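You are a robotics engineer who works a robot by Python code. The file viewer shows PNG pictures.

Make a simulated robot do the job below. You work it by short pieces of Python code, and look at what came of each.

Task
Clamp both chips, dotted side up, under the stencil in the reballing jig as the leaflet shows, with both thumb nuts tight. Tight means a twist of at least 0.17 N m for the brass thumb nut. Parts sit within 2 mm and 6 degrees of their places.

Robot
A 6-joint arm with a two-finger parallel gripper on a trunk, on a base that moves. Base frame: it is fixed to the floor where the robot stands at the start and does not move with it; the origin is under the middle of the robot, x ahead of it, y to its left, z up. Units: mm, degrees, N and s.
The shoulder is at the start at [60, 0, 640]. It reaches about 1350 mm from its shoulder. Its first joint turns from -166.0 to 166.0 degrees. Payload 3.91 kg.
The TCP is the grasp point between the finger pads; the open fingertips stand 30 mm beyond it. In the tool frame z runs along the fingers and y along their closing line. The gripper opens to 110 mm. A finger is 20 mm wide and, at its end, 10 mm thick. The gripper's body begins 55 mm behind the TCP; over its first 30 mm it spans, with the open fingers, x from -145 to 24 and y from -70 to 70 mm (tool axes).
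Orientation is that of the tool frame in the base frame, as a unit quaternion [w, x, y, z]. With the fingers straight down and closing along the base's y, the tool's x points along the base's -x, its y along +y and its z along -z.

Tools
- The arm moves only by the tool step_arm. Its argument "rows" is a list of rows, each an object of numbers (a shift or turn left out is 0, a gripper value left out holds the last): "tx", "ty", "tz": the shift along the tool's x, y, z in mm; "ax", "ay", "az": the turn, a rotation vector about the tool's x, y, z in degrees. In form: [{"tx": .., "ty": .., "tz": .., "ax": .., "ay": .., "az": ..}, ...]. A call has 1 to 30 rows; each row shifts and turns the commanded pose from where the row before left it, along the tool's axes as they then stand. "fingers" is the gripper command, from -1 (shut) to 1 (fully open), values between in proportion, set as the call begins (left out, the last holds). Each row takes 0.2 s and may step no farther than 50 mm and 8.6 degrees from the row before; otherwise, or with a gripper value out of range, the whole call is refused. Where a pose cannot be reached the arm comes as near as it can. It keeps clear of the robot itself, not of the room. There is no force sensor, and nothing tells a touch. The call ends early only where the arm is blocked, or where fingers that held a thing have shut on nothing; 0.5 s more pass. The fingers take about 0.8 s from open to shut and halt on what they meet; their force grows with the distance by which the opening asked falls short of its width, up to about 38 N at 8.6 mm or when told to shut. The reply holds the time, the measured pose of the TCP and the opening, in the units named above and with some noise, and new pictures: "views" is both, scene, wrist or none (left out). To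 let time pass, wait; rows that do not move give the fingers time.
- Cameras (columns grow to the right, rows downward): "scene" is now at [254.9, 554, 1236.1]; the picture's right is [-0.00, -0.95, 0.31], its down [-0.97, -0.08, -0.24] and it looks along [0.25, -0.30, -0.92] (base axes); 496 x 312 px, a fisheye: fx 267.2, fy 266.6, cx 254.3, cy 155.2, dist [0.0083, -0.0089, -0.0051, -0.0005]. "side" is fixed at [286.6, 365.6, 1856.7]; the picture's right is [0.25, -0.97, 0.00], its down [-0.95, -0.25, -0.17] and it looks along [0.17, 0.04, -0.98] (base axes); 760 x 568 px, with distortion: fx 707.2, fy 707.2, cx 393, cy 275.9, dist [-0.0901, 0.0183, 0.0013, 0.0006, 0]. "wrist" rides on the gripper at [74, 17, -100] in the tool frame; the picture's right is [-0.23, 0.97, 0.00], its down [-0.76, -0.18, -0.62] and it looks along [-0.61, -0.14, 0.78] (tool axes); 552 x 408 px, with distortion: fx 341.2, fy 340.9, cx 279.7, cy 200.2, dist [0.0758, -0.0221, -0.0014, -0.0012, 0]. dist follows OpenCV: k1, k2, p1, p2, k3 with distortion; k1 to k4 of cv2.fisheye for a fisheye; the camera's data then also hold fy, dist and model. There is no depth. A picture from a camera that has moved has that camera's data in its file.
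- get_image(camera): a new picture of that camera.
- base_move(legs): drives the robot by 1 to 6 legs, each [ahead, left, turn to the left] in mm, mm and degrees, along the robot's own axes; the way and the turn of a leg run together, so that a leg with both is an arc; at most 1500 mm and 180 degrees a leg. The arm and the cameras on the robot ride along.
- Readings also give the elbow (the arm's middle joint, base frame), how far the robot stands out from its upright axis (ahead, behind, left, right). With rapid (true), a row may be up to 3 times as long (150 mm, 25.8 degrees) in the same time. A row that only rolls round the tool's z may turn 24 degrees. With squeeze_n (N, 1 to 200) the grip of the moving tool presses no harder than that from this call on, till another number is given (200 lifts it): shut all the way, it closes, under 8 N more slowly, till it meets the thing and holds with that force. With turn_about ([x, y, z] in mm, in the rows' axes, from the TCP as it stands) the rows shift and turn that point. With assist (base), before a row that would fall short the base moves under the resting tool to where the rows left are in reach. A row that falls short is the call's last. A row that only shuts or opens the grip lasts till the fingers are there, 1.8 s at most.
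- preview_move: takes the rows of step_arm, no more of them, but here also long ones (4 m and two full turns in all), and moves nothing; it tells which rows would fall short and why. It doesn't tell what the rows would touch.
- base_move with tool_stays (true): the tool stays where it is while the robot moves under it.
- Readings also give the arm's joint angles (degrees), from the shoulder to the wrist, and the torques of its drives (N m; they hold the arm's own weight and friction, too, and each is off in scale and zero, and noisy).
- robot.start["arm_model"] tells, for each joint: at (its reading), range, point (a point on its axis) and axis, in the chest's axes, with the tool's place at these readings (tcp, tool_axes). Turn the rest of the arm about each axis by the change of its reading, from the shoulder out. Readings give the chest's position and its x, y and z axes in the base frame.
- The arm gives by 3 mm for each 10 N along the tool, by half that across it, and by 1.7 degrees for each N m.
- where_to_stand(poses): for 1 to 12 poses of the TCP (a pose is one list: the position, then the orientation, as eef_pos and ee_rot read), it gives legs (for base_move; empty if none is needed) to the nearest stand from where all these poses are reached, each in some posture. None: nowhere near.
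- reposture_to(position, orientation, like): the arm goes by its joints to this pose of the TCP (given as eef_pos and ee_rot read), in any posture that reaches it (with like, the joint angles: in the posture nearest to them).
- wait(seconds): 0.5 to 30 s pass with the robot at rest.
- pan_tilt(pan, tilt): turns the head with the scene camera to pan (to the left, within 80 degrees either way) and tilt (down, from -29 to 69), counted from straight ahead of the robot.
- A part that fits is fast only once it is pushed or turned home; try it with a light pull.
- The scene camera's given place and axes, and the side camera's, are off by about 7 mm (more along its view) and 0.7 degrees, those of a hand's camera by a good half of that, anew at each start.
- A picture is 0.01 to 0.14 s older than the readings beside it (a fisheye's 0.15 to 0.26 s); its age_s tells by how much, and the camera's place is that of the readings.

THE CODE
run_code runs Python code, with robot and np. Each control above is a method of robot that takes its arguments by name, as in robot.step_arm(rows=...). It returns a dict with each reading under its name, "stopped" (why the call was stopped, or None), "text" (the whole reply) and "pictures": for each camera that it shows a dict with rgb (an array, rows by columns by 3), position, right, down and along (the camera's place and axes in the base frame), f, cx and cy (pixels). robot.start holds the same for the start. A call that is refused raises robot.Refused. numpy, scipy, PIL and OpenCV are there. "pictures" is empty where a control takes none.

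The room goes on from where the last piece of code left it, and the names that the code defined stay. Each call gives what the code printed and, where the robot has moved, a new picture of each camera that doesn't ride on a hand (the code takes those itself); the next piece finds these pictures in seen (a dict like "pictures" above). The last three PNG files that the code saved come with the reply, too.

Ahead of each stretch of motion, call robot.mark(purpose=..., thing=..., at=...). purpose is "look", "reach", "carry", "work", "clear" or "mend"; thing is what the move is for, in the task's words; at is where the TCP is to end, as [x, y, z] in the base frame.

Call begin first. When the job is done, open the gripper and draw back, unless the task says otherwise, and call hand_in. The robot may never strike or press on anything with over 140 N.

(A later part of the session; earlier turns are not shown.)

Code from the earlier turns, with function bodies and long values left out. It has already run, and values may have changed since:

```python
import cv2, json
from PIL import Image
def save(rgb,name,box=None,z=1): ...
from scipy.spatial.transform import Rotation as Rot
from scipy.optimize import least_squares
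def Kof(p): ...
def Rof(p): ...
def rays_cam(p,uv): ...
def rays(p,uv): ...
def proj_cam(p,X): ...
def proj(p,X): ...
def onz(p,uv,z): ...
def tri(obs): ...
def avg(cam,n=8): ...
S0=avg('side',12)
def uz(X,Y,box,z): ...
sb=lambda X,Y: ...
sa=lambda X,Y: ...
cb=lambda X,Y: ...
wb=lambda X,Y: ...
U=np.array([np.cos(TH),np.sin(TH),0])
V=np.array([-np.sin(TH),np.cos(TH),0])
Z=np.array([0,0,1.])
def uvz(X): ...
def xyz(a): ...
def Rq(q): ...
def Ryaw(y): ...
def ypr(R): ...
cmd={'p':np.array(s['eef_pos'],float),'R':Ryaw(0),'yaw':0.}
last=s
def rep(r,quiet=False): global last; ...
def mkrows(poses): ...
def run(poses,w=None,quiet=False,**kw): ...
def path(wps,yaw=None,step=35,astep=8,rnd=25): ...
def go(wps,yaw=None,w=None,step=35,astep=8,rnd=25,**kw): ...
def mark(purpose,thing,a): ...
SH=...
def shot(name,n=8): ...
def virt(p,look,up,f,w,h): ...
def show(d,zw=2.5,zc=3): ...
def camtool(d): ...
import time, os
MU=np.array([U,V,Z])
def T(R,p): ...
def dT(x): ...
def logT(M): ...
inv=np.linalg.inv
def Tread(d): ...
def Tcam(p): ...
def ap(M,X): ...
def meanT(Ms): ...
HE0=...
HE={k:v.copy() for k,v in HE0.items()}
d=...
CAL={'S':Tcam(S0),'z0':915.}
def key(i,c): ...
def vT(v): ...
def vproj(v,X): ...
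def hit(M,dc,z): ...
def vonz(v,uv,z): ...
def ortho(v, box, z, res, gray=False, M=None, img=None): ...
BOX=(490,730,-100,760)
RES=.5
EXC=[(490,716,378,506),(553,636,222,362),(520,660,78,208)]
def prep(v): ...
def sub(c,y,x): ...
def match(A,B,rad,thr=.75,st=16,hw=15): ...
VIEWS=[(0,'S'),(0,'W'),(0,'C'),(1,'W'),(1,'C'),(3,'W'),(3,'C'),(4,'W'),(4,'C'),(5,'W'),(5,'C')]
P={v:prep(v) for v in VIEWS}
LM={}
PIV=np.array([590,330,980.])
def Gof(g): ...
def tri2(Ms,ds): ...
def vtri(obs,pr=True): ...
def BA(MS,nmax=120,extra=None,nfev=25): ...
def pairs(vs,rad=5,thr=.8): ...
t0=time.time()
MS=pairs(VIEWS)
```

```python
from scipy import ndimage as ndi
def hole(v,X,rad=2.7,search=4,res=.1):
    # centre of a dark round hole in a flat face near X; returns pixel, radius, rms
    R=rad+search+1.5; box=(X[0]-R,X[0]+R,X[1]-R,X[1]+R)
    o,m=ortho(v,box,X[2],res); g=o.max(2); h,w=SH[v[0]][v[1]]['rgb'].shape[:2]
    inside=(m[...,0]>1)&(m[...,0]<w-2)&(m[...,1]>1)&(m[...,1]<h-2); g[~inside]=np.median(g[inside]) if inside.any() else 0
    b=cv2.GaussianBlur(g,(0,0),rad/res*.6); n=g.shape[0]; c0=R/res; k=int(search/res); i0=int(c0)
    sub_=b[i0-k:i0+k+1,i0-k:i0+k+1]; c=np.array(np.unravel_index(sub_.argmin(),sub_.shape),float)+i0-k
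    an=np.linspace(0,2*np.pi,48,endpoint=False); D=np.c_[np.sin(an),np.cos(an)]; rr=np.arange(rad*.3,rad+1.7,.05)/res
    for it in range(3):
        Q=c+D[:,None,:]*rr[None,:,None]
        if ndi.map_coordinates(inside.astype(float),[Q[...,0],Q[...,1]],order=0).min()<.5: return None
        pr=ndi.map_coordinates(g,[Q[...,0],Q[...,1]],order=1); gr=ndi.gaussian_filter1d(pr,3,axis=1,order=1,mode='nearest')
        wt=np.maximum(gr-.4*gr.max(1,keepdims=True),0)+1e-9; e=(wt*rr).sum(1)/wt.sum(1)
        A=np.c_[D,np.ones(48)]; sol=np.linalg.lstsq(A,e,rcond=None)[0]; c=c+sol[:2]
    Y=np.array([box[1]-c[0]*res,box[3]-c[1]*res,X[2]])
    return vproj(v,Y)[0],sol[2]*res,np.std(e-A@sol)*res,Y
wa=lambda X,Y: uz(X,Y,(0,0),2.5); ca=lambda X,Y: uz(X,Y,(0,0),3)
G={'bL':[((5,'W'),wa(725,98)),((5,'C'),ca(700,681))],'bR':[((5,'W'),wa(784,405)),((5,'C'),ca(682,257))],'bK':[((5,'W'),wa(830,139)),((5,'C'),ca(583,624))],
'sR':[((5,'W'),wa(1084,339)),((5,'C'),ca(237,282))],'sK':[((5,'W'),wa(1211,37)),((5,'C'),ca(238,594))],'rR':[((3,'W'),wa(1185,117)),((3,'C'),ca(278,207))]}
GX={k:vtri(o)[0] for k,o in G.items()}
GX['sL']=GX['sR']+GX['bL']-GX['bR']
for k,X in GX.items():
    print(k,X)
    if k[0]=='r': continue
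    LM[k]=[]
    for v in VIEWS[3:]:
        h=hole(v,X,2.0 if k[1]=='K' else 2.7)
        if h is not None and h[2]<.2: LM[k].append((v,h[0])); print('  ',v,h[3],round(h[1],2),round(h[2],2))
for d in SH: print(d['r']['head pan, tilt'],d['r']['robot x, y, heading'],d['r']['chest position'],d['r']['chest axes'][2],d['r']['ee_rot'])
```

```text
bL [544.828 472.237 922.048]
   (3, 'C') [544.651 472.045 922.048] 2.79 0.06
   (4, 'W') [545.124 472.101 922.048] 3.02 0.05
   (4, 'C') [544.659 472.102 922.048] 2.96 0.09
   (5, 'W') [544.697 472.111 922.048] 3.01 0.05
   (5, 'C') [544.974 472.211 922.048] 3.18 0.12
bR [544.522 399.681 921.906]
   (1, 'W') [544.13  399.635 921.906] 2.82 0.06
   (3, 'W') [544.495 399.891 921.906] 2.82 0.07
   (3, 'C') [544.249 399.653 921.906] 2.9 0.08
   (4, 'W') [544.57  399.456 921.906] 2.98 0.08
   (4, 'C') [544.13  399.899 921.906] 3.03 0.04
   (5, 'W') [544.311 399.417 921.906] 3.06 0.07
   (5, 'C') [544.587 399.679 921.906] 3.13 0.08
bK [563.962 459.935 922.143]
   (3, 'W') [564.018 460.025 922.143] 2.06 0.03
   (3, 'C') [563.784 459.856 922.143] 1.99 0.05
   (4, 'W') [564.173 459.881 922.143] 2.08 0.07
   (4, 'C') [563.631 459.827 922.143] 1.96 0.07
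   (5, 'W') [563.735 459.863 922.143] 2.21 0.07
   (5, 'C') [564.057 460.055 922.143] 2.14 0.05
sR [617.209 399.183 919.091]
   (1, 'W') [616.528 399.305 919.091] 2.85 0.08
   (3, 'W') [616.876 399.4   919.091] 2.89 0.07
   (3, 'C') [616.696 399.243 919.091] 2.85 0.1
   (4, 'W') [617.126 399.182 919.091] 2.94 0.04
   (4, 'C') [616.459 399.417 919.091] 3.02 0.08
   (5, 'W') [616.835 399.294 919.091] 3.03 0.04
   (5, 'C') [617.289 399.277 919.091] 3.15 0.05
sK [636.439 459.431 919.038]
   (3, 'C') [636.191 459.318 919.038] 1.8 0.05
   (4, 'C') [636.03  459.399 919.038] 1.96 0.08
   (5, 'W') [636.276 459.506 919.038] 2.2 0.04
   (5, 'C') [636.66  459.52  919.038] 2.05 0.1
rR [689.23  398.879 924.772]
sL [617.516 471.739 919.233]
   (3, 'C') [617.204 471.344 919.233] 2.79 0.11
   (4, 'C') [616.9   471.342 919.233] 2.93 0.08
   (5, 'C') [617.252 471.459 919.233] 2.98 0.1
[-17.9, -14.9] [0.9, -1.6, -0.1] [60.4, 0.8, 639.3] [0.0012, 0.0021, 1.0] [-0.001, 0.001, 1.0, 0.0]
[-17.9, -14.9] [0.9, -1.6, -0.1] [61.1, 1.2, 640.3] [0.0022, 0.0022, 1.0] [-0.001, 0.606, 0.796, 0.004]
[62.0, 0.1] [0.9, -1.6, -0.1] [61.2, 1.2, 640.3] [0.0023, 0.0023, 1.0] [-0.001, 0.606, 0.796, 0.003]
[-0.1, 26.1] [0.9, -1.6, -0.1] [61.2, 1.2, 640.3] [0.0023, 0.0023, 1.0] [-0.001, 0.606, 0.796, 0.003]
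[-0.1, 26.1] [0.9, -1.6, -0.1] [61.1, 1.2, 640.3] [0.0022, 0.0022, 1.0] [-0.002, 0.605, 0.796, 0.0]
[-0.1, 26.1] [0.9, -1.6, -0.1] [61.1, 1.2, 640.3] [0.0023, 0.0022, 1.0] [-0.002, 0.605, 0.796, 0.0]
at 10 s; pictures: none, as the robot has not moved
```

```python
CAL['in']={'W':np.zeros(4),'C':np.zeros(4),'S':np.zeros(4)}
RAW={c:{k:(np.array(SH[0][c][k],float) if k=='dist' else SH[0][c][k]) for k in('f','fy','cx','cy','dist','model')} for c in 'WCS'}
def intr(c):
    p=dict(RAW[c]);x=CAL['in'][c];p['f']*=1+x[0]/100;p['fy']*=1+x[0]/100;p['cx']+=x[1];p['cy']+=x[2];p['dist']=p['dist'].copy();p['dist'][0]+=x[3]/100;return p
def setintr():
    for d in SH:
        for c in 'WCS': d[c].update(intr(c))
PT=T(np.eye(3),[-82,0,-129])
def vT(v):
    i,c=v
    if c=='S': return CAL['S']
    if c=='W': return SH[i]['T']@HE['W']
    return SH[i]['T']@PT@dT(SH[i].get('play',np.zeros(6)))@inv(PT)@HE[key(i%len(SH),c)]
def topix(MS):
    for m in MS:
        if 'pa' not in m: m['pa']=proj_cam(SH[m['a'][0]][m['a'][1]],m['da']); m['pb']=proj_cam(SH[m['b'][0]][m['b'][1]],m['db'])
    return MS
from scipy.sparse import lil_matrix
def BA(MS,nmax=60,extra=None,nfev=25,sin=(.3,.7,.7,.3),splay=(.03,.03,.03,.1,.1,.02),verbose=True,free=None):
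    topix(MS)
    allids=sorted({v[0] for m in MS for v in (m['a'],m['b']) if v[1]!='S'}); ids=allids if free is None else free; ks=list(HE)
    rng=np.random.default_rng(0); M2=[]
    for m in MS:
        ix=rng.permutation(len(m['s']))[:nmax]; M2.append((m['a'],m['b'],m['pa'][ix],m['pb'][ix],m['s'][ix],np.linalg.norm(m['da'][ix[0]])+np.linalg.norm(m['db'][ix[0]])))
    Tr={i:Tread(SH[i]) for i in ids}; Ts=Tcam(S0); n=len(ids); nk=len(ks)
    x0=np.concatenate([[CAL['z0']],CAL['g']]+[CAL['in'][c] for c in 'WCS']+[logT(inv(Ts)@CAL['S'])]+[logT(inv(HE0[k])@HE[k]) for k in ks]+[logT(inv(Gof(CAL['g'])@Tr[i])@SH[i]['T']) for i in ids]+[SH[i].get('play',np.zeros(6)) for i in ids])
    nfix=0 if free is None else 15+6*(1+nk)
    LL=[o for o in LM.values() if len(o)>1 and (free is None or any(v[0] in free for v,_ in o))]
    def unpack(x):
        CAL['z0']=x[0];CAL['g']=x[1:3].copy();G=Gof(x[1:3]);y=x[15:].reshape(-1,6);CAL['S']=Ts@dT(y[0])
        for j,c in enumerate('WCS'): CAL['in'][c]=x[3+4*j:7+4*j].copy()
        for j,k in enumerate(ks): HE[k]=HE0[k]@dT(y[1+j])
        for j,i in enumerate(ids): SH[i]['T']=G@Tr[i]@dT(y[1+nk+j]); SH[i]['play']=y[1+nk+n+j].copy()
        return y
    sg=np.array([[7]*3+[.7]*3]+[([2.5]*3+[.25]*3 if k=='W' else [5]*3+[.5]*3) for k in ks]+[([1.]*3+[.15]*3 if i==0 else [.25]*3+[.08]*3) for i in ids]+[splay]*n)
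    rob=lambda r: r/(1+(r/2)**2)**.35
    cache={}
    def res(xf,rp=False):
        x=np.r_[x0[:nfix],xf]
        y=unpack(x); out=[(y/sg).ravel(),x[1:3]/.15,x[3:15]/np.tile(sin,3),(y[2]-y[3])/np.array([2]*3+[.3]*3)]
        kk=x[3:15].tobytes()
        if kk not in cache:
            if len(cache)>30: cache.clear()
            I={c:intr(c) for c in 'WCS'}
            cache[kk]=([(rays_cam(I[m[0][1]],m[2]),rays_cam(I[m[1][1]],m[3])) for m in M2],[([v for v,_ in o],[rays_cam(I[v[1]],uv)[0] for v,uv in o]) for o in LL])
        DD,L2=cache[kk]; C={}
        def g(v):
            if v not in C: C[v]=vT(v)
            return C[v]
        for (a,b,_,_,s_,l0),(da,db) in zip(M2,DD):
            Xa,Xb=hit(g(a),da,x[0]),hit(g(b),db,x[0])
            sc=(np.linalg.norm(Xa[0]-g(a)[:3,3])+np.linalg.norm(Xb[0]-g(b)[:3,3]))/l0
            e=(Xa-Xb)[:,:2]/sc; out.append(rob((e/s_[:,None]/.15).ravel()))
            if rp: rp.append((a,b,len(e),round(float(np.median(np.abs(e/s_[:,None]))*1.48),3),np.median(e,0)))
        for vs,ds in L2:
            Ms=[g(v) for v in vs];X=tri2(Ms,ds)
            for M,dc in zip(Ms,ds):
                c=M[:3,:3].T@(X-M[:3,3]); out.append(rob((c[:2]/c[2]-dc[:2])*300/.12))
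        if extra: out.append(extra())
        return np.concatenate(out)
    sol=least_squares(res,x0[nfix:],x_scale='jac',max_nfev=nfev,ftol=1e-5); rp=[0];res(sol.x,rp); y=unpack(np.r_[x0[:nfix],sol.x]); setintr()
    print('cost',round(sol.cost),len(sol.fun),'z0',round(CAL['z0'],2),'g',CAL['g'],'px',np.median([r[3] for r in rp[1:]]),'worst',sorted(rp[1:],key=lambda r:-r[3])[:3])
    if verbose:
        if free is None:
            print(CAL['in'])
            for nm,yy in zip(['S']+ks,y): print(nm,yy)
        for j,i in enumerate(ids): print(i,y[1+nk+j],y[1+nk+n+j])
BA(MS); MS=pairs(VIEWS); BA(MS)
for k in HE: print(k,HE[k][:3,3])
for k,o in LM.items(): print(k,*vtri(o))
```

```text
cost 305 5508 z0 905.51 g [-0.008  0.106] px 0.044 worst [((0, 'W'), (3, 'W'), 60, 0.066, array([-0.082, -0.044])), ((0, 'C'), (1, 'C'), 60, 0.066, array([0.071, 0.005])), ((4, 'W'), (4, 'C'), 25, 0.066, array([ 0.11 , -0.047]))]
{'W': array([ 0.246, -0.306, -0.44 , -0.105]), 'C': array([ 0.218,  0.571,  0.405, -0.154]), 'S': array([ 0.098, -0.239,  0.216, -0.26 ])}
S [4.599 2.505 2.485 0.677 0.133 0.127]
W [-1.848 -0.838 -2.152 -0.067  0.169  0.241]
C [-1.578  0.48   5.201  0.096  0.263  0.25 ]
C0 [-1.577 -0.162  5.8    0.206  0.173  0.543]
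0 [ 0.149 -0.5   -1.73  -0.126  0.117 -0.244] [-0.005 -0.02  -0.033  0.103 -0.158  0.063]
1 [-0.044 -0.042  0.231  0.098 -0.053 -0.025] [ 0.005  0.02   0.033 -0.124  0.119 -0.061]
3 [ 0.041 -0.157  0.237  0.026 -0.015 -0.017] [ 0.003  0.011  0.056 -0.007 -0.041  0.014]
4 [-0.007  0.133 -0.629 -0.019  0.093  0.083] [-0.016  0.005 -0.098 -0.061 -0.06  -0.014]
5 [ 0.042  0.083  0.265 -0.109 -0.098  0.043] [ 0.014 -0.016  0.042  0.075  0.113 -0.002]
cost 275 5472 z0 905.44 g [-0.006  0.101] px 0.041 worst [((4, 'W'), (4, 'C'), 22, 0.083, array([ 0.112, -0.046])), ((0, 'W'), (0, 'C'), 60, 0.07, array([0.062, 0.062])), ((1, 'C'), (4, 'C'), 18, 0.07, array([0.096, 0.01 ]))]
{'W': array([ 0.231, -0.343, -0.503, -0.257]), 'C': array([ 0.179,  0.716,  0.494, -0.113]), 'S': array([ 0.092, -0.296,  0.149, -0.088])}
S [4.903 3.206 2.208 0.729 0.112 0.127]
W [-1.777 -0.916 -2.109 -0.062  0.164  0.237]
C [-1.582  0.569  5.288  0.095  0.273  0.24 ]
C0 [-1.468 -0.171  5.886  0.191  0.173  0.537]
0 [ 0.138 -0.49  -1.775 -0.123  0.121 -0.24 ] [-0.006 -0.02  -0.031  0.109 -0.159  0.06 ]
1 [-0.048 -0.039  0.233  0.097 -0.054 -0.025] [ 0.006  0.02   0.032 -0.131  0.121 -0.059]
3 [ 0.043 -0.181  0.235  0.021 -0.018 -0.021] [ 0.004  0.012  0.055 -0.004 -0.037  0.015]
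4 [-0.013  0.138 -0.613 -0.022  0.094  0.085] [-0.016 -0.001 -0.097 -0.06  -0.058 -0.016]
5 [ 0.049  0.098  0.252 -0.101 -0.095  0.043] [ 0.013 -0.011  0.042  0.072  0.106 -0.   ]
W [  75.668   16.726 -102.465]
C [-61.859   1.382 -26.247]
C0 [-136.295  -27.41   -39.988]
bL [546.398 472.154 922.08 ] [[-0.12, 0.03], [-0.13, 0.1], [-0.06, 0.12], [0.01, 0.01], [0.06, -0.08]]
bR [545.749 399.993 922.13 ] [[-0.06, 0.12], [-0.05, 0.13], [-0.05, 0.04], [-0.09, -0.13], [-0.12, -0.03], [-0.06, 0.0], [0.02, 0.0]]
bK [565.316 459.92  922.162] [[-0.1, 0.06], [-0.01, 0.01], [-0.18, 0.14], [-0.1, 0.21], [0.1, -0.03], [0.03, -0.13]]
sR [617.857 399.424 918.935] [[0.05, 0.03], [-0.01, 0.0], [-0.1, 0.02], [-0.23, 0.02], [-0.16, -0.03], [0.01, 0.04], [0.11, 0.03]]
sK [637.529 459.295 918.8  ] [[-0.06, 0.04], [-0.03, -0.0], [0.07, 0.09], [0.1, -0.0]]
sL [618.56  471.426 918.827] [[0.1, 0.03], [0.0, 0.05], [-0.06, -0.06]]
at 10 s; pictures: none, as the robot has not moved
```

```python
from PIL import ImageDraw
def crop(v,c,hw,hh,z,lines=(),pts=(),gain=1,gam=1):
    p=SH[v[0]][v[1]]; x0,y0=int(c[0]-hw),int(c[1]-hh)
    im=Image.fromarray(np.clip(255*(p['rgb']*gain/255)**gam,0,255).astype(np.uint8)).crop((x0,y0,x0+2*hw,y0+2*hh)).resize((2*hw*z,2*hh*z),Image.BICUBIC)
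    dr=ImageDraw.Draw(im); f=lambda q:[((a-x0+.5)*z-.5,(b-y0+.5)*z-.5) for a,b in q]
    for L,col in lines:
        L=np.array(L,float); L=np.vstack([np.linspace(a,b,6) for a,b in zip(L[:-1],L[1:])]); dr.line(f(vproj(v,L)),fill=col,width=1)
    for X,col in pts:
        for a,b in f(vproj(v,X)): dr.line([(a-4,b),(a+4,b)],fill=col);dr.line([(a,b-4),(a,b+4)],fill=col)
    dr.text((3,3),f'{v} x0={x0} y0={y0} z={z}',fill='yellow')
    return np.array(im)
def fingl(i,w=None):
    w=SH[i]['r']['grip_width'] if w is None else w
    return [(ap(SH[i]['T'],[[10,sg*w/2,-10],[10,sg*w/2,30],[-10,sg*w/2,30],[-10,sg*w/2,-10]]),'red') for sg in(-1,1)]
def ftip(i,sg): return ap(SH[i]['T'],[0,sg*SH[i]['r']['grip_width']/2,24])
save(np.vstack([np.hstack([crop((i,'W'),vproj((i,'W'),ftip(i,sg))[0],36,32,10,fingl(i),gain=1.5) for sg in(-1,1)]) for i in (0,5)]),'a.png')
save(np.vstack([np.hstack([crop((i,'C'),vproj((i,'C'),ftip(i,sg))[0],45,42,8,fingl(i),gain=1.8) for sg in(1,-1)]) for i in (3,5)]),'b.png')
```

```text
at 10 s; pictures: a.png, b.png
```

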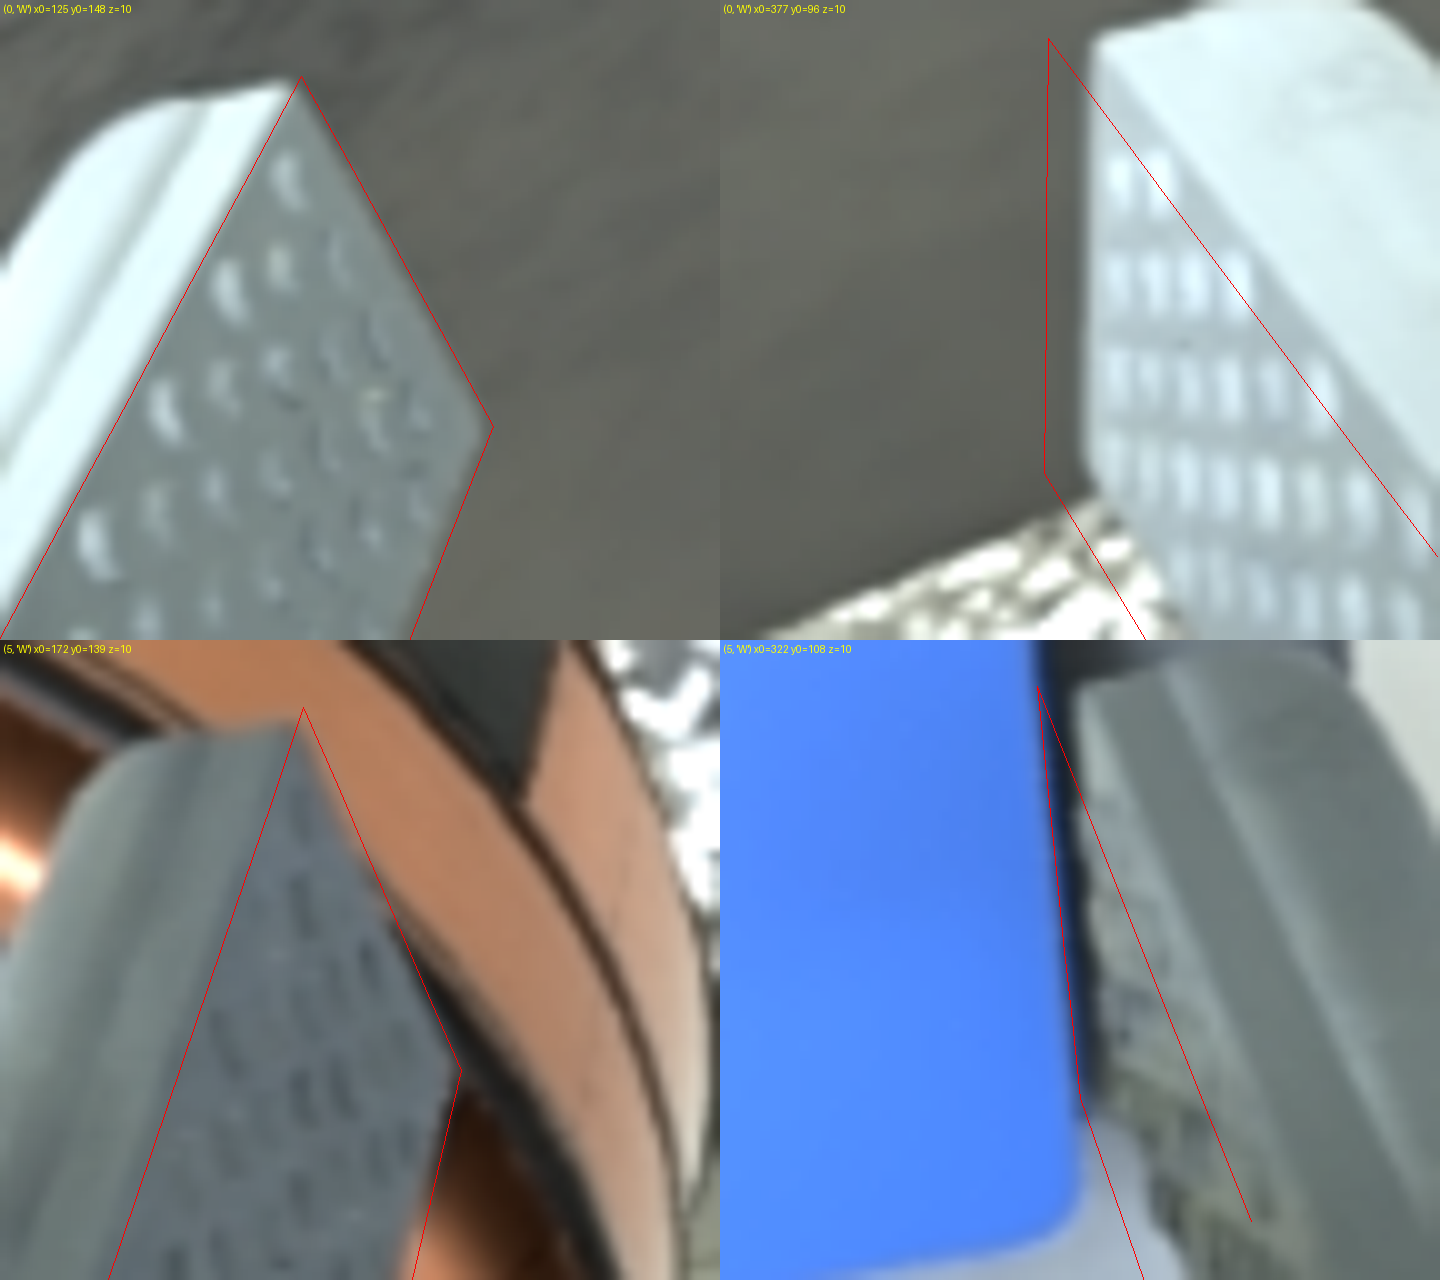

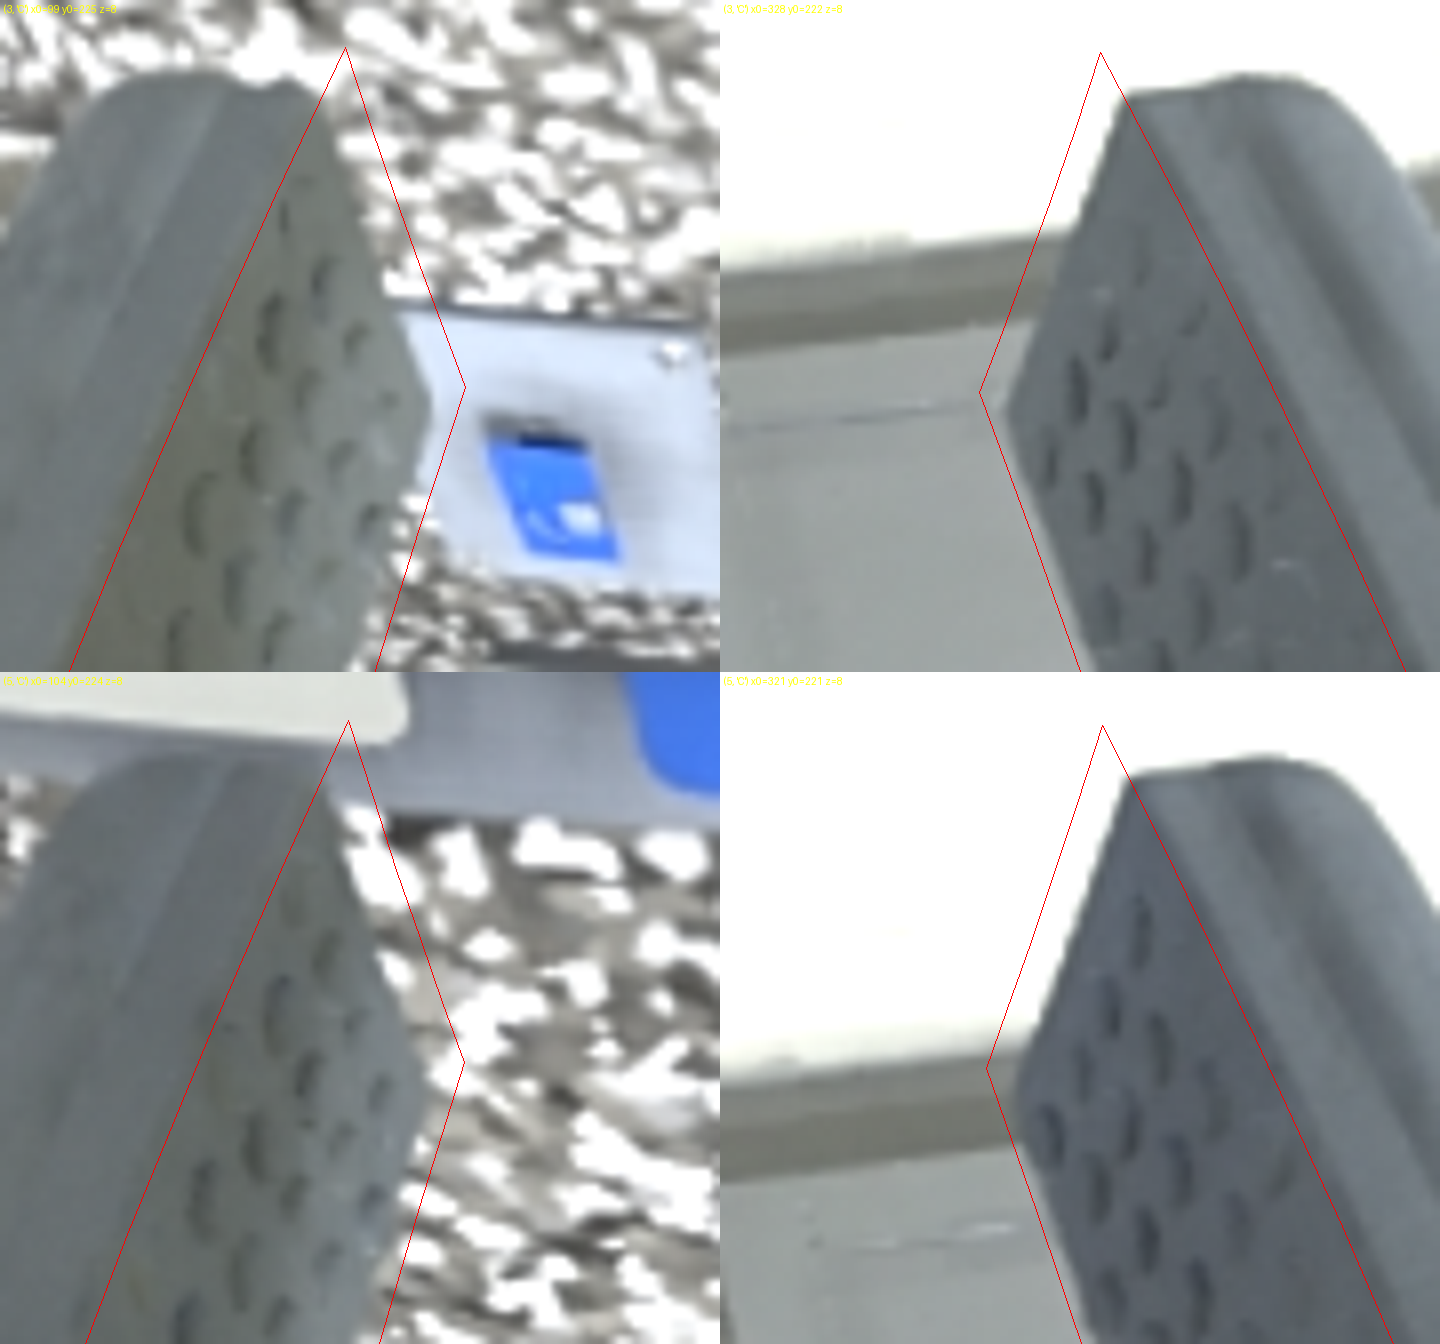

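```python
FO=[((0,'W'),1,-1,uz(291,81,(125,148),10)),((0,'W'),-1,-1,uz(483,428,(125,148),10)),((0,'W'),1,1,uz(373,40,(377,96),10)),((0,'W'),-1,1,uz(362,468,(377,96),10)),
((5,'W'),1,-1,uz(296,76,(172,139),10)),((5,'W'),-1,-1,uz(454,432,(172,139),10)),((5,'W'),1,1,uz(355,48,(322,108),10)),((5,'W'),-1,1,uz(388,455,(322,108),10)),
((3,'C'),-1,1,uz(322,92,(99,225),8)),((3,'C'),1,1,uz(433,408,(99,225),8)),((3,'C'),-1,-1,uz(406,95,(328,222),8)),((3,'C'),1,-1,uz(285,415,(328,222),8)),
((5,'C'),-1,1,uz(322,90,(104,224),8)),((5,'C'),1,1,uz(432,413,(104,224),8)),((5,'C'),-1,-1,uz(407,103,(321,221),8)),((5,'C'),1,-1,uz(292,418,(321,221),8))]
def fres(x):
    return np.concatenate([proj_cam(intr(v[1]),ap(inv(vT(v))@SH[v[0]]['T'],[[x[0]+sx*x[3],x[1]+sy*(SH[v[0]]['r']['grip_width']/2+x[4]),30+x[2]]]))[0]-uv for v,sx,sy,uv in FO])
so=least_squares(fres,[0,0,0,10,0]); print(so.x,so.fun.reshape(-1,2).round(1).tolist())
FX=np.r_[0,0,0,so.x[3:]]
fextra=lambda: fres(FX)/.5
BA(MS,extra=fextra)
so=least_squares(fres,[0,0,0,10,0]); print(so.x,so.fun.reshape(-1,2).round(1).tolist())
for k in HE: print(k,HE[k][:3,3])
for k,o in LM.items(): print(k,vtri(o)[0])
def og(v,box,z,res=.1,grid=5,gain=1,lines=(),gam=1,M=None):
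    o=ortho(v,box,z,res,M=M)[0]; im=Image.fromarray(np.clip(255*(np.maximum(o,0)*gain/255)**gam,0,255).astype(np.uint8)); dr=ImageDraw.Draw(im)
    us=np.arange(np.ceil(box[0]/grid)*grid,box[1],grid); vs=np.arange(np.ceil(box[2]/grid)*grid,box[3],grid)
    for u in us:
        dr.text((1,(box[1]-u)/res-5),'%g'%u,fill='yellow')
        for w in vs:
            x,y=(box[3]-w)/res,(box[1]-u)/res; dr.line([(x-2,y),(x+2,y)],fill='yellow'); dr.line([(x,y-2),(x,y+2)],fill='yellow')
    for w in vs: dr.text(((box[3]-w)/res-9,1),'%g'%w,fill='yellow')
    for L,col in lines:
        L=np.array(L,float); Q=vonz(v,vproj(v,L),z) if M is None else L
        dr.line([((box[3]-q[1])/res,(box[1]-q[0])/res) for q in Q],fill=col)
    dr.text((30,14),f'{v} z={z:.1f}',fill='cyan')
    return np.array(im)
b=(510,582,382,490)
save(np.vstack([og((5,c),b,922,gain=1.2) for c in 'WC']),'a.png')
```

```text
[ 0.546  0.298 -1.375  9.577  0.78 ] [[-1.0, 1.1], [-1.4, 0.2], [-0.5, 0.3], [-0.1, -0.4], [-0.9, 0.7], [-1.4, 0.1], [-0.5, 0.4], [0.1, -0.4], [-0.9, -0.4], [0.3, 0.4], [-1.0, -0.2], [-0.9, 0.2], [-0.6, -0.0], [0.2, 0.1], [-1.0, -0.9], [-1.0, 0.3]]
cost 299 5504 z0 903.9 g [-0.024  0.089] px 0.041 worst [((4, 'W'), (4, 'C'), 22, 0.086, array([ 0.117, -0.049])), ((1, 'C'), (4, 'C'), 18, 0.073, array([0.106, 0.011])), ((0, 'W'), (0, 'C'), 60, 0.069, array([0.058, 0.054]))]
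{'W': array([ 0.205, -0.802, -0.515, -0.236]), 'C': array([ 0.134,  0.473,  0.617, -0.122]), 'S': array([ 0.103, -0.187,  0.122, -0.021])}
S [5.008 2.513 2.735 0.665 0.154 0.084]
W [-2.166 -1.157 -0.801 -0.028  0.137  0.196]
C [-1.487 -0.493  6.386  0.076  0.283  0.217]
C0 [-1.985 -0.548  7.426  0.154  0.162  0.47 ]
0 [ 0.869 -1.013 -1.807 -0.131  0.115 -0.223] [-0.007 -0.02  -0.031  0.098 -0.148  0.06 ]
1 [-0.052 -0.008  0.195  0.109 -0.065 -0.018] [ 0.007  0.02   0.032 -0.123  0.12  -0.058]
3 [ 0.056 -0.167  0.23   0.029 -0.035 -0.017] [ 0.007  0.02   0.065 -0.012 -0.027  0.015]
4 [-0.009  0.151 -0.601 -0.023  0.092  0.09 ] [-0.017 -0.004 -0.1   -0.057 -0.059 -0.017]
5 [ 0.056  0.093  0.283 -0.116 -0.076  0.041] [ 0.01  -0.016  0.035  0.084  0.092  0.001]
[ 0.004  0.001 -0.001  9.579  0.781] [[-0.6, 1.0], [-1.1, 0.0], [-0.3, 0.3], [0.0, -0.4], [-0.6, 0.6], [-1.1, -0.1], [-0.3, 0.4], [0.2, -0.4], [-0.7, -0.5], [0.5, 0.3], [-0.6, -0.2], [-0.6, 0.1], [-0.5, 0.1], [0.3, 0.3], [-0.7, -0.8], [-0.9, 0.4]]
W [  75.146   16.204 -101.292]
C [-62.331   1.284 -24.793]
C0 [-137.056  -27.35   -38.505]
bL [546.081 471.674 920.512]
bR [545.498 399.461 920.644]
bK [565.021 459.432 920.611]
sR [617.612 398.925 917.436]
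sK [637.266 458.83  917.251]
sL [618.291 470.961 917.27 ]
at 10 s; pictures: a.png
```

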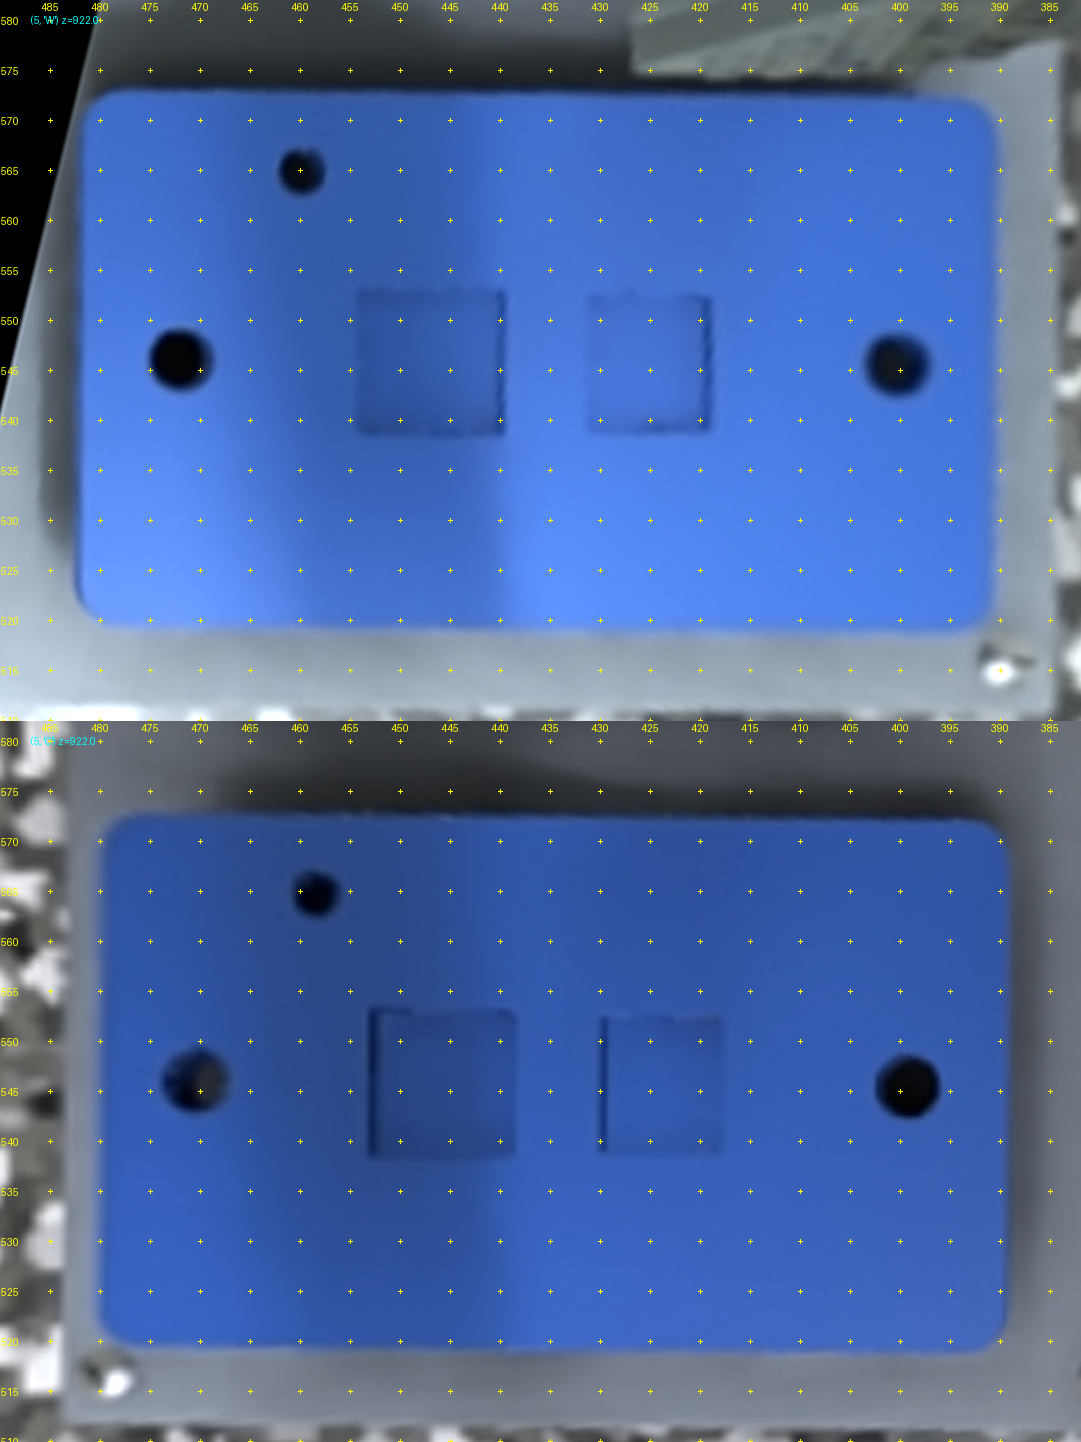

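```python
def yprT(M): return ypr(MU.T@M[:3,:3])
def Tcmd(d): return T(MU@d['cR'],MU@d['cp'])
def tip(M): return ap(M,[0,0,30])
for i in (1,3,4,5): print(i,SH[i]['T'][:3,3],yprT(SH[i]['T']),'tip-cmd',tip(SH[i]['T'])-tip(Tcmd(SH[i])))
def avg(cam,n=8):
    ps=[robot.get_image(camera=cam)['pictures'][cam] for i in range(n)]
    p=dict(ps[-1]); p['rgb']=np.mean([q['rgb'].astype(np.float32) for q in ps],0)
    p['dif']=[round(float(np.abs(cv2.GaussianBlur(q['rgb']-p['rgb'],(0,0),1)).mean()),2) for q in ps]
    p.update(intr({'wrist':'W','scene':'C','side':'S'}[cam])); return p
def shot(name,n=8):
    time.sleep(.5)
    d=dict(name=name,S=avg('side',1),W=avg('wrist',n),C=avg('scene',n),r={k:v for k,v in last.items() if k!='pictures'},cp=cmd['p'].copy(),cR=cmd['R'].copy())
    d['T']=Gof(CAL['g'])@Tread(d); d['play']=SH[-1].get('play',np.zeros(6)).copy()
    SH.append(d); print('shot',len(SH)-1,name); return d
def offs(i=-1): return tip(SH[i]['T'])-tip(Tcmd(SH[i]))
bc=(vtri(LM['bL'])[0]+vtri(LM['bR'])[0])/2
YAW=-74.95
tgt=np.array([bc[0],bc[1],942.5])
mark('reach','blue plate',tgt)
o=offs()
go([tgt-o+[0,0,25],tgt-o],yaw=YAW,w=62,step=15,rnd=12)
d=shot('bluegrip'); print(d['W']['dif'],d['C']['dif']); print(d['T'][:3,3]-tgt); show(d,2,2.5)
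```

```text
1 [ 532.724  441.673 1131.047] [-74.546   0.097   0.279] tip-cmd [-2.226  0.819  1.047]
3 [ 532.783  441.824 1130.812] [-74.548   0.085   0.24 ] tip-cmd [-2.172  0.95   0.812]
4 [ 533.608  441.345 1056.942] [-74.563  -0.205   0.25 ] tip-cmd [-2.499  0.476  1.942]
5 [ 534.382  441.341 1001.156] [-74.514  -0.112   0.082] tip-cmd [-2.677  0.384  1.156]
t 11.1 stop None uvz [546.415 435.724 941.7  ] err [-2.051  0.54   0.356] ypr [-75.137  -0.229   0.114] w 61.9
   q [-58.2, 7.0, 0.0, 95.4, 0.2, 77.5, 133.3] tau [-0.36, -34.48, -0.59, -24.43, -0.06, 0.13, -0.11]
shot 6 bluegrip
[3.91, 4.59, 5.26, 0.87, 3.46, 0.86, 2.54, 5.54] [0.23, 0.23, 0.24, 0.24, 0.23, 0.23, 0.24, 0.23]
[ 0.566  0.141 -0.777]
at 11 s; pictures: scene, side, a.png, b.png
```

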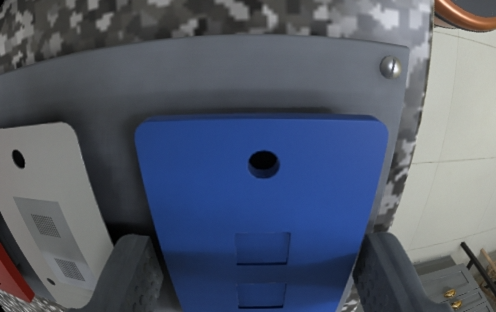

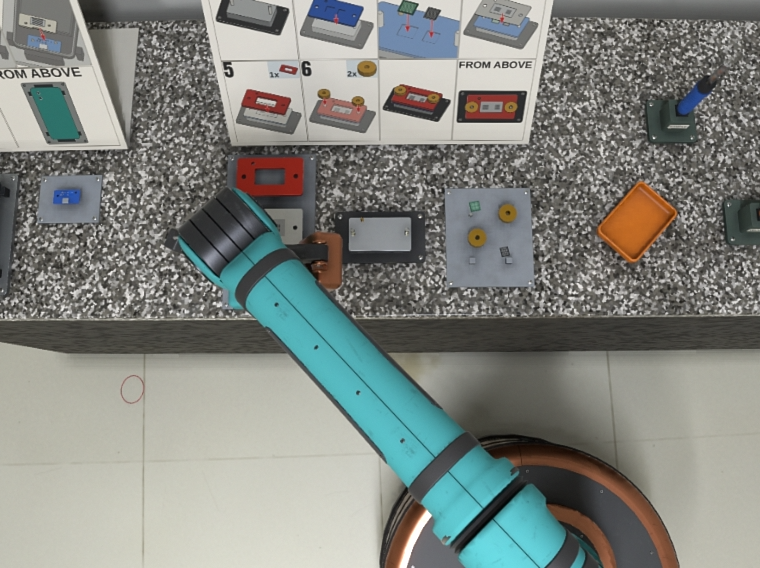

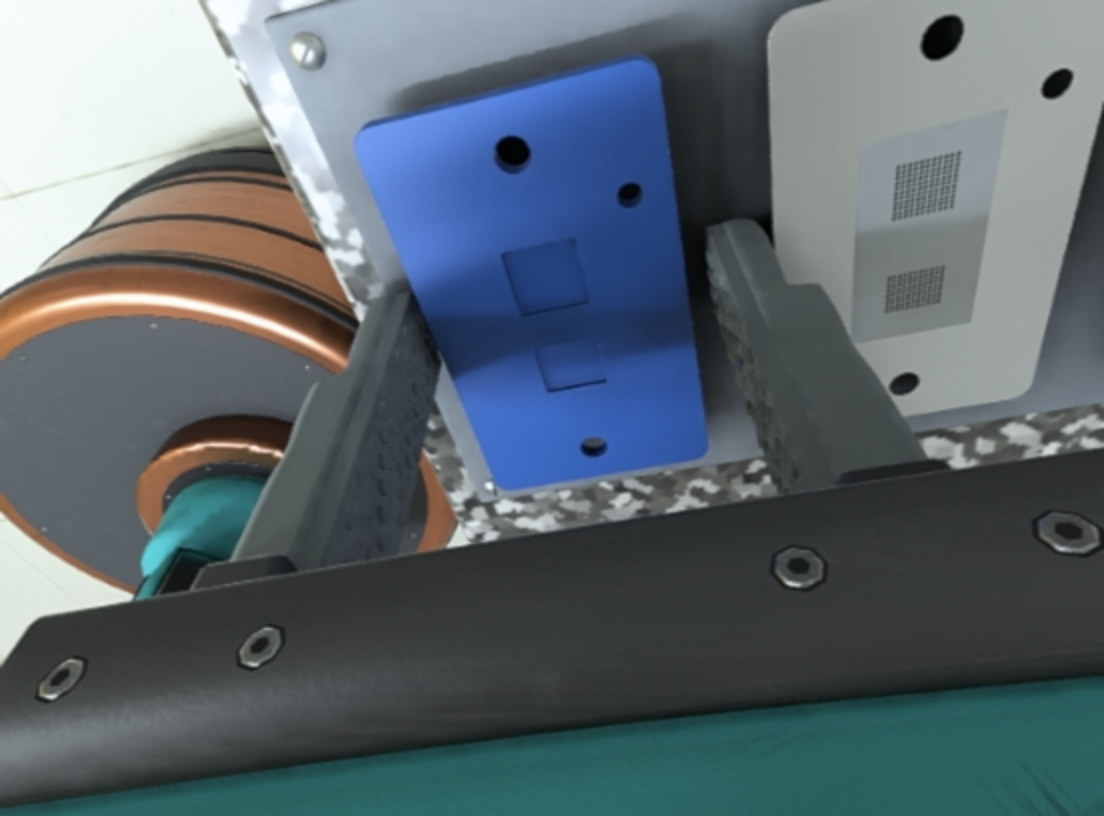

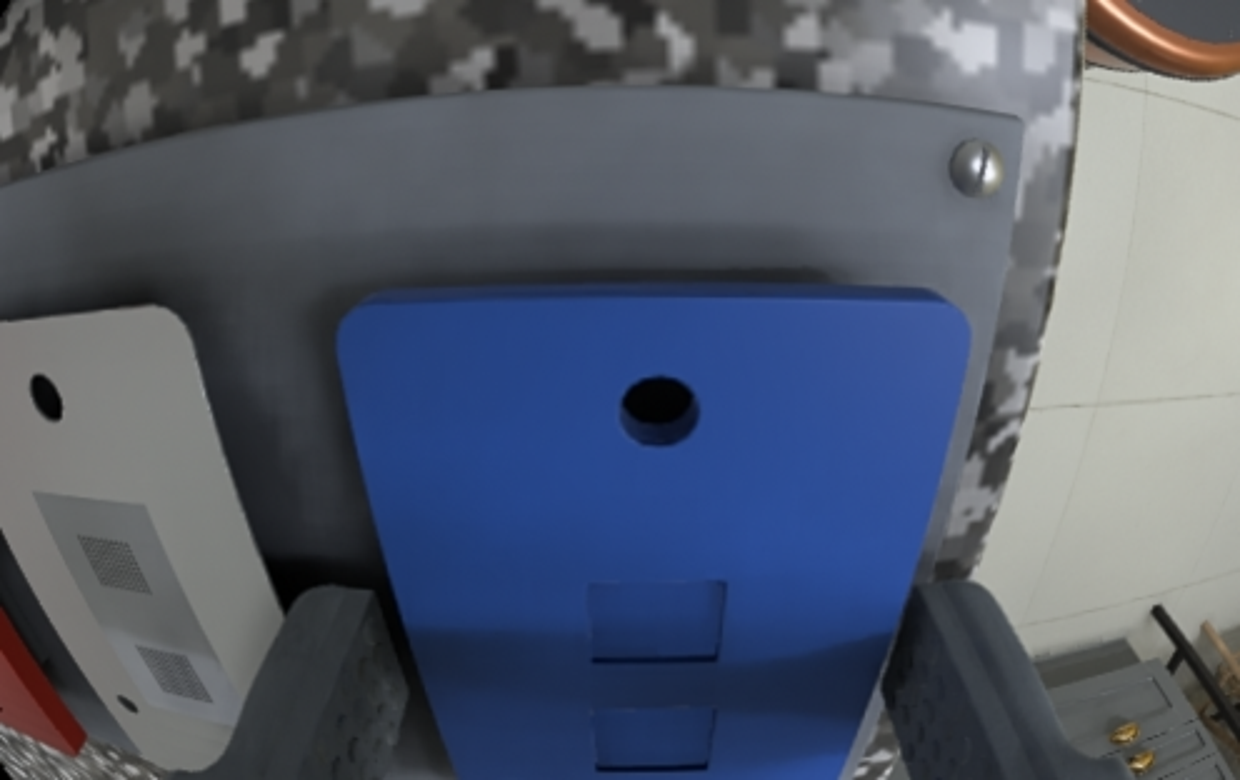

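```python
def seg(a,b,st=1.5):
    a,b=np.array(a,float),np.array(b,float);n=max(2,int(np.linalg.norm(b-a)/st)) if st>0 else int(-st); return np.c_[np.linspace(a,b,n),np.tile((b-a)/np.linalg.norm(b-a),(n,1))]
def arc(c,r,a0=0,a1=360,n=24):
    a=np.radians(np.linspace(a0,a1,n,endpoint=(a1-a0)<360)); return np.c_[c[0]+r*np.cos(a),c[1]+r*np.sin(a),np.full(n,c[2]),-np.sin(a),np.cos(a),np.zeros(n)]
def findedge(img,q,nrm,rad,sig=.6):
    ss=np.arange(-rad-2,rad+2.01,.1); Q=q[:,None,:]+nrm[:,None,:]*ss[None,:,None]
    pr=cv2.remap(img.astype(np.float32),Q[...,0].astype(np.float32),Q[...,1].astype(np.float32),cv2.INTER_LINEAR,borderMode=cv2.BORDER_REPLICATE)
    if pr.ndim==2: pr=pr[...,None]
    g=np.linalg.norm(ndi.gaussian_filter1d(pr,sig*10,axis=1,order=1,mode='nearest'),axis=2)*10
    gw=g*np.exp(-.5*(ss/(rad*1.2))**2)*(np.abs(ss)<=rad); j=gw.argmax(1); e=ss[j]
    for it in range(3):
        w=np.maximum(g-.5*g[np.arange(len(j)),j][:,None],0)*(np.abs(ss[None]-e[:,None])<1.3)+1e-9; e=(w*ss).sum(1)/w.sum(1)
    h,wd=img.shape[:2]; ins=(q[:,0]>3)&(q[:,0]<wd-4)&(q[:,1]>3)&(q[:,1]<h-4)
    return q+nrm*e[:,None],g[np.arange(len(j)),j]*ins*(np.abs(e)<rad)
def occl(v,X):
    # hidden by the fingers or the gripper's body?
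    d=SH[v[0]]; Ti=inv(d['T']); c=ap(Ti,vT(v)[:3,3]); Y=ap(Ti,X); w=d['r']['grip_width']/2
    Q=c+(Y-c)[:,None,:]*np.linspace(.2,1,120)[None,:,None]; ay=np.abs(Q[...,1])
    o=((np.abs(Q[...,0])<11.5)&(ay>w-.8)&(ay<w+np.where(Q[...,2]>4,12,21))&(Q[...,2]<31)).any(1)
    if v[1]=='W':
        q=vproj(v,X); o|=q[:,1]>308-q[:,0]*.161
    return o
def efit(model,x0,views,rads=(5,3,2),gmin=4,prior=None,pr=True,imgf=None,occ=True):
    x=np.array(x0,float); x0=x.copy()
    for rad in rads:
        ob=[]
        for v in views:
            E=model(x,v); q=vproj(v,E[:,:3]); t=vproj(v,E[:,:3]+.1*E[:,3:])-q; t/=np.linalg.norm(t,axis=1)[:,None]; nr=np.c_[-t[:,1],t[:,0]]
            img=SH[v[0]][v[1]]['rgb']; e,g=findedge(img if imgf is None else imgf(img),q,nr,rad); ok=(g>gmin)
            if occ: ok&=~occl(v,E[:,:3])
            ob.append((v,e,nr,ok))
        def f(x):
            r=[((vproj(v,model(x,v)[:,:3])-e)*nr).sum(1)[ok] for v,e,nr,ok in ob]
            if prior is not None: r.append((x-x0)/np.array(prior)*.3)
            return np.concatenate(r)
        so=least_squares(f,x,loss='cauchy',f_scale=max(.25,rad/8),x_scale='jac'); x=so.x
    if pr: print('  fit',x,'n',[int(o[3].sum()) for o in ob],'mad px',round(float(np.median(np.abs(so.fun))),3))
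    return x
def poseM(x): return T(Rot.from_euler('xyz',x[3:6],degrees=True).as_matrix(),x[:3])
def place(M,E): return np.c_[ap(M,E[:,:3]),E[:,3:]@M[:3,:3].T]
def plate(x,v,hu=27,hv=46,r=3.15):
    sg=1 if vT(v)[1,3]>x[1] else -1   # camera side along v
    a0=90*sg
    E=[seg([s_*hu,-40,0],[s_*hu,40,0]) for s_ in(-1,1)]+[seg([-21,-sg*hv,0],[21,-sg*hv,0])]
    E+=[arc([0,s_*36,0],r,a0-85,a0+85,14) for s_ in(-1,1)]
    return place(poseM(x),np.vstack(E))
x5=efit(lambda x,v:plate(x,v,*x[6:]),[*bc,0,0,-.45,27,46,3.15],[(5,'W'),(5,'C'),(4,'W'),(4,'C')])
x6=efit(lambda x,v:plate(x,v,*x[6:]),[*bc,0,0,-.45,27,46,3.15],[(6,'W'),(6,'C')],rads=(9,5,3,2))
print(ap(inv(SH[6]['T']),x6[:3]))
for c in 'WC': 
    xx=efit(lambda x,v:plate(x,v,*x6[6:]),x6[:6],[(6,c)])
def ov(v,E,z=3,gain=1,c=None,hw=None,hh=None,gam=1):
    h,w=SH[v[0]][v[1]]['rgb'].shape[:2]
    if c is None: cc,hw,hh=(w//2,h//2),w//2,h//2
    else: cc=vproj(v,c)[0]
    im=Image.fromarray(crop(v,cc,hw,hh,z,gain=gain,gam=gam)); dr=ImageDraw.Draw(im); x0,y0=int(cc[0]-hw),int(cc[1]-hh)
    for k,EE in enumerate(E if isinstance(E,list) else [E]):
        for a,b in vproj(v,EE[:,:3]):
            a,b=(a-x0+.5)*z-.5,(b-y0+.5)*z-.5; dr.ellipse([a-1,b-1,a+1,b+1],fill=['yellow','lime','magenta','cyan'][k%4])
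    return np.array(im)
save(ov((6,'C'),plate(x6,(6,'C'),*x6[6:]),gain=1.4),'a.png')
```

```text
fit [545.881 435.488 920.678  -0.082  -0.107  -0.473  27.048  45.979   3.102] n [142, 162, 159, 162] mad px 0.079
  fit [544.35  435.427 915.796   0.403  -3.071  -0.624  28.293  53.832   2.061] n [140, 94] mad px 0.116
[-0.342 -1.858 25.938]
  fit [544.488 435.029 914.822   0.154  -0.411  -0.552] n [143] mad px 0.106
  fit [544.59  435.387 915.59    0.101  -2.513  -0.783] n [96] mad px 0.086
at 11 s; pictures: a.png
```

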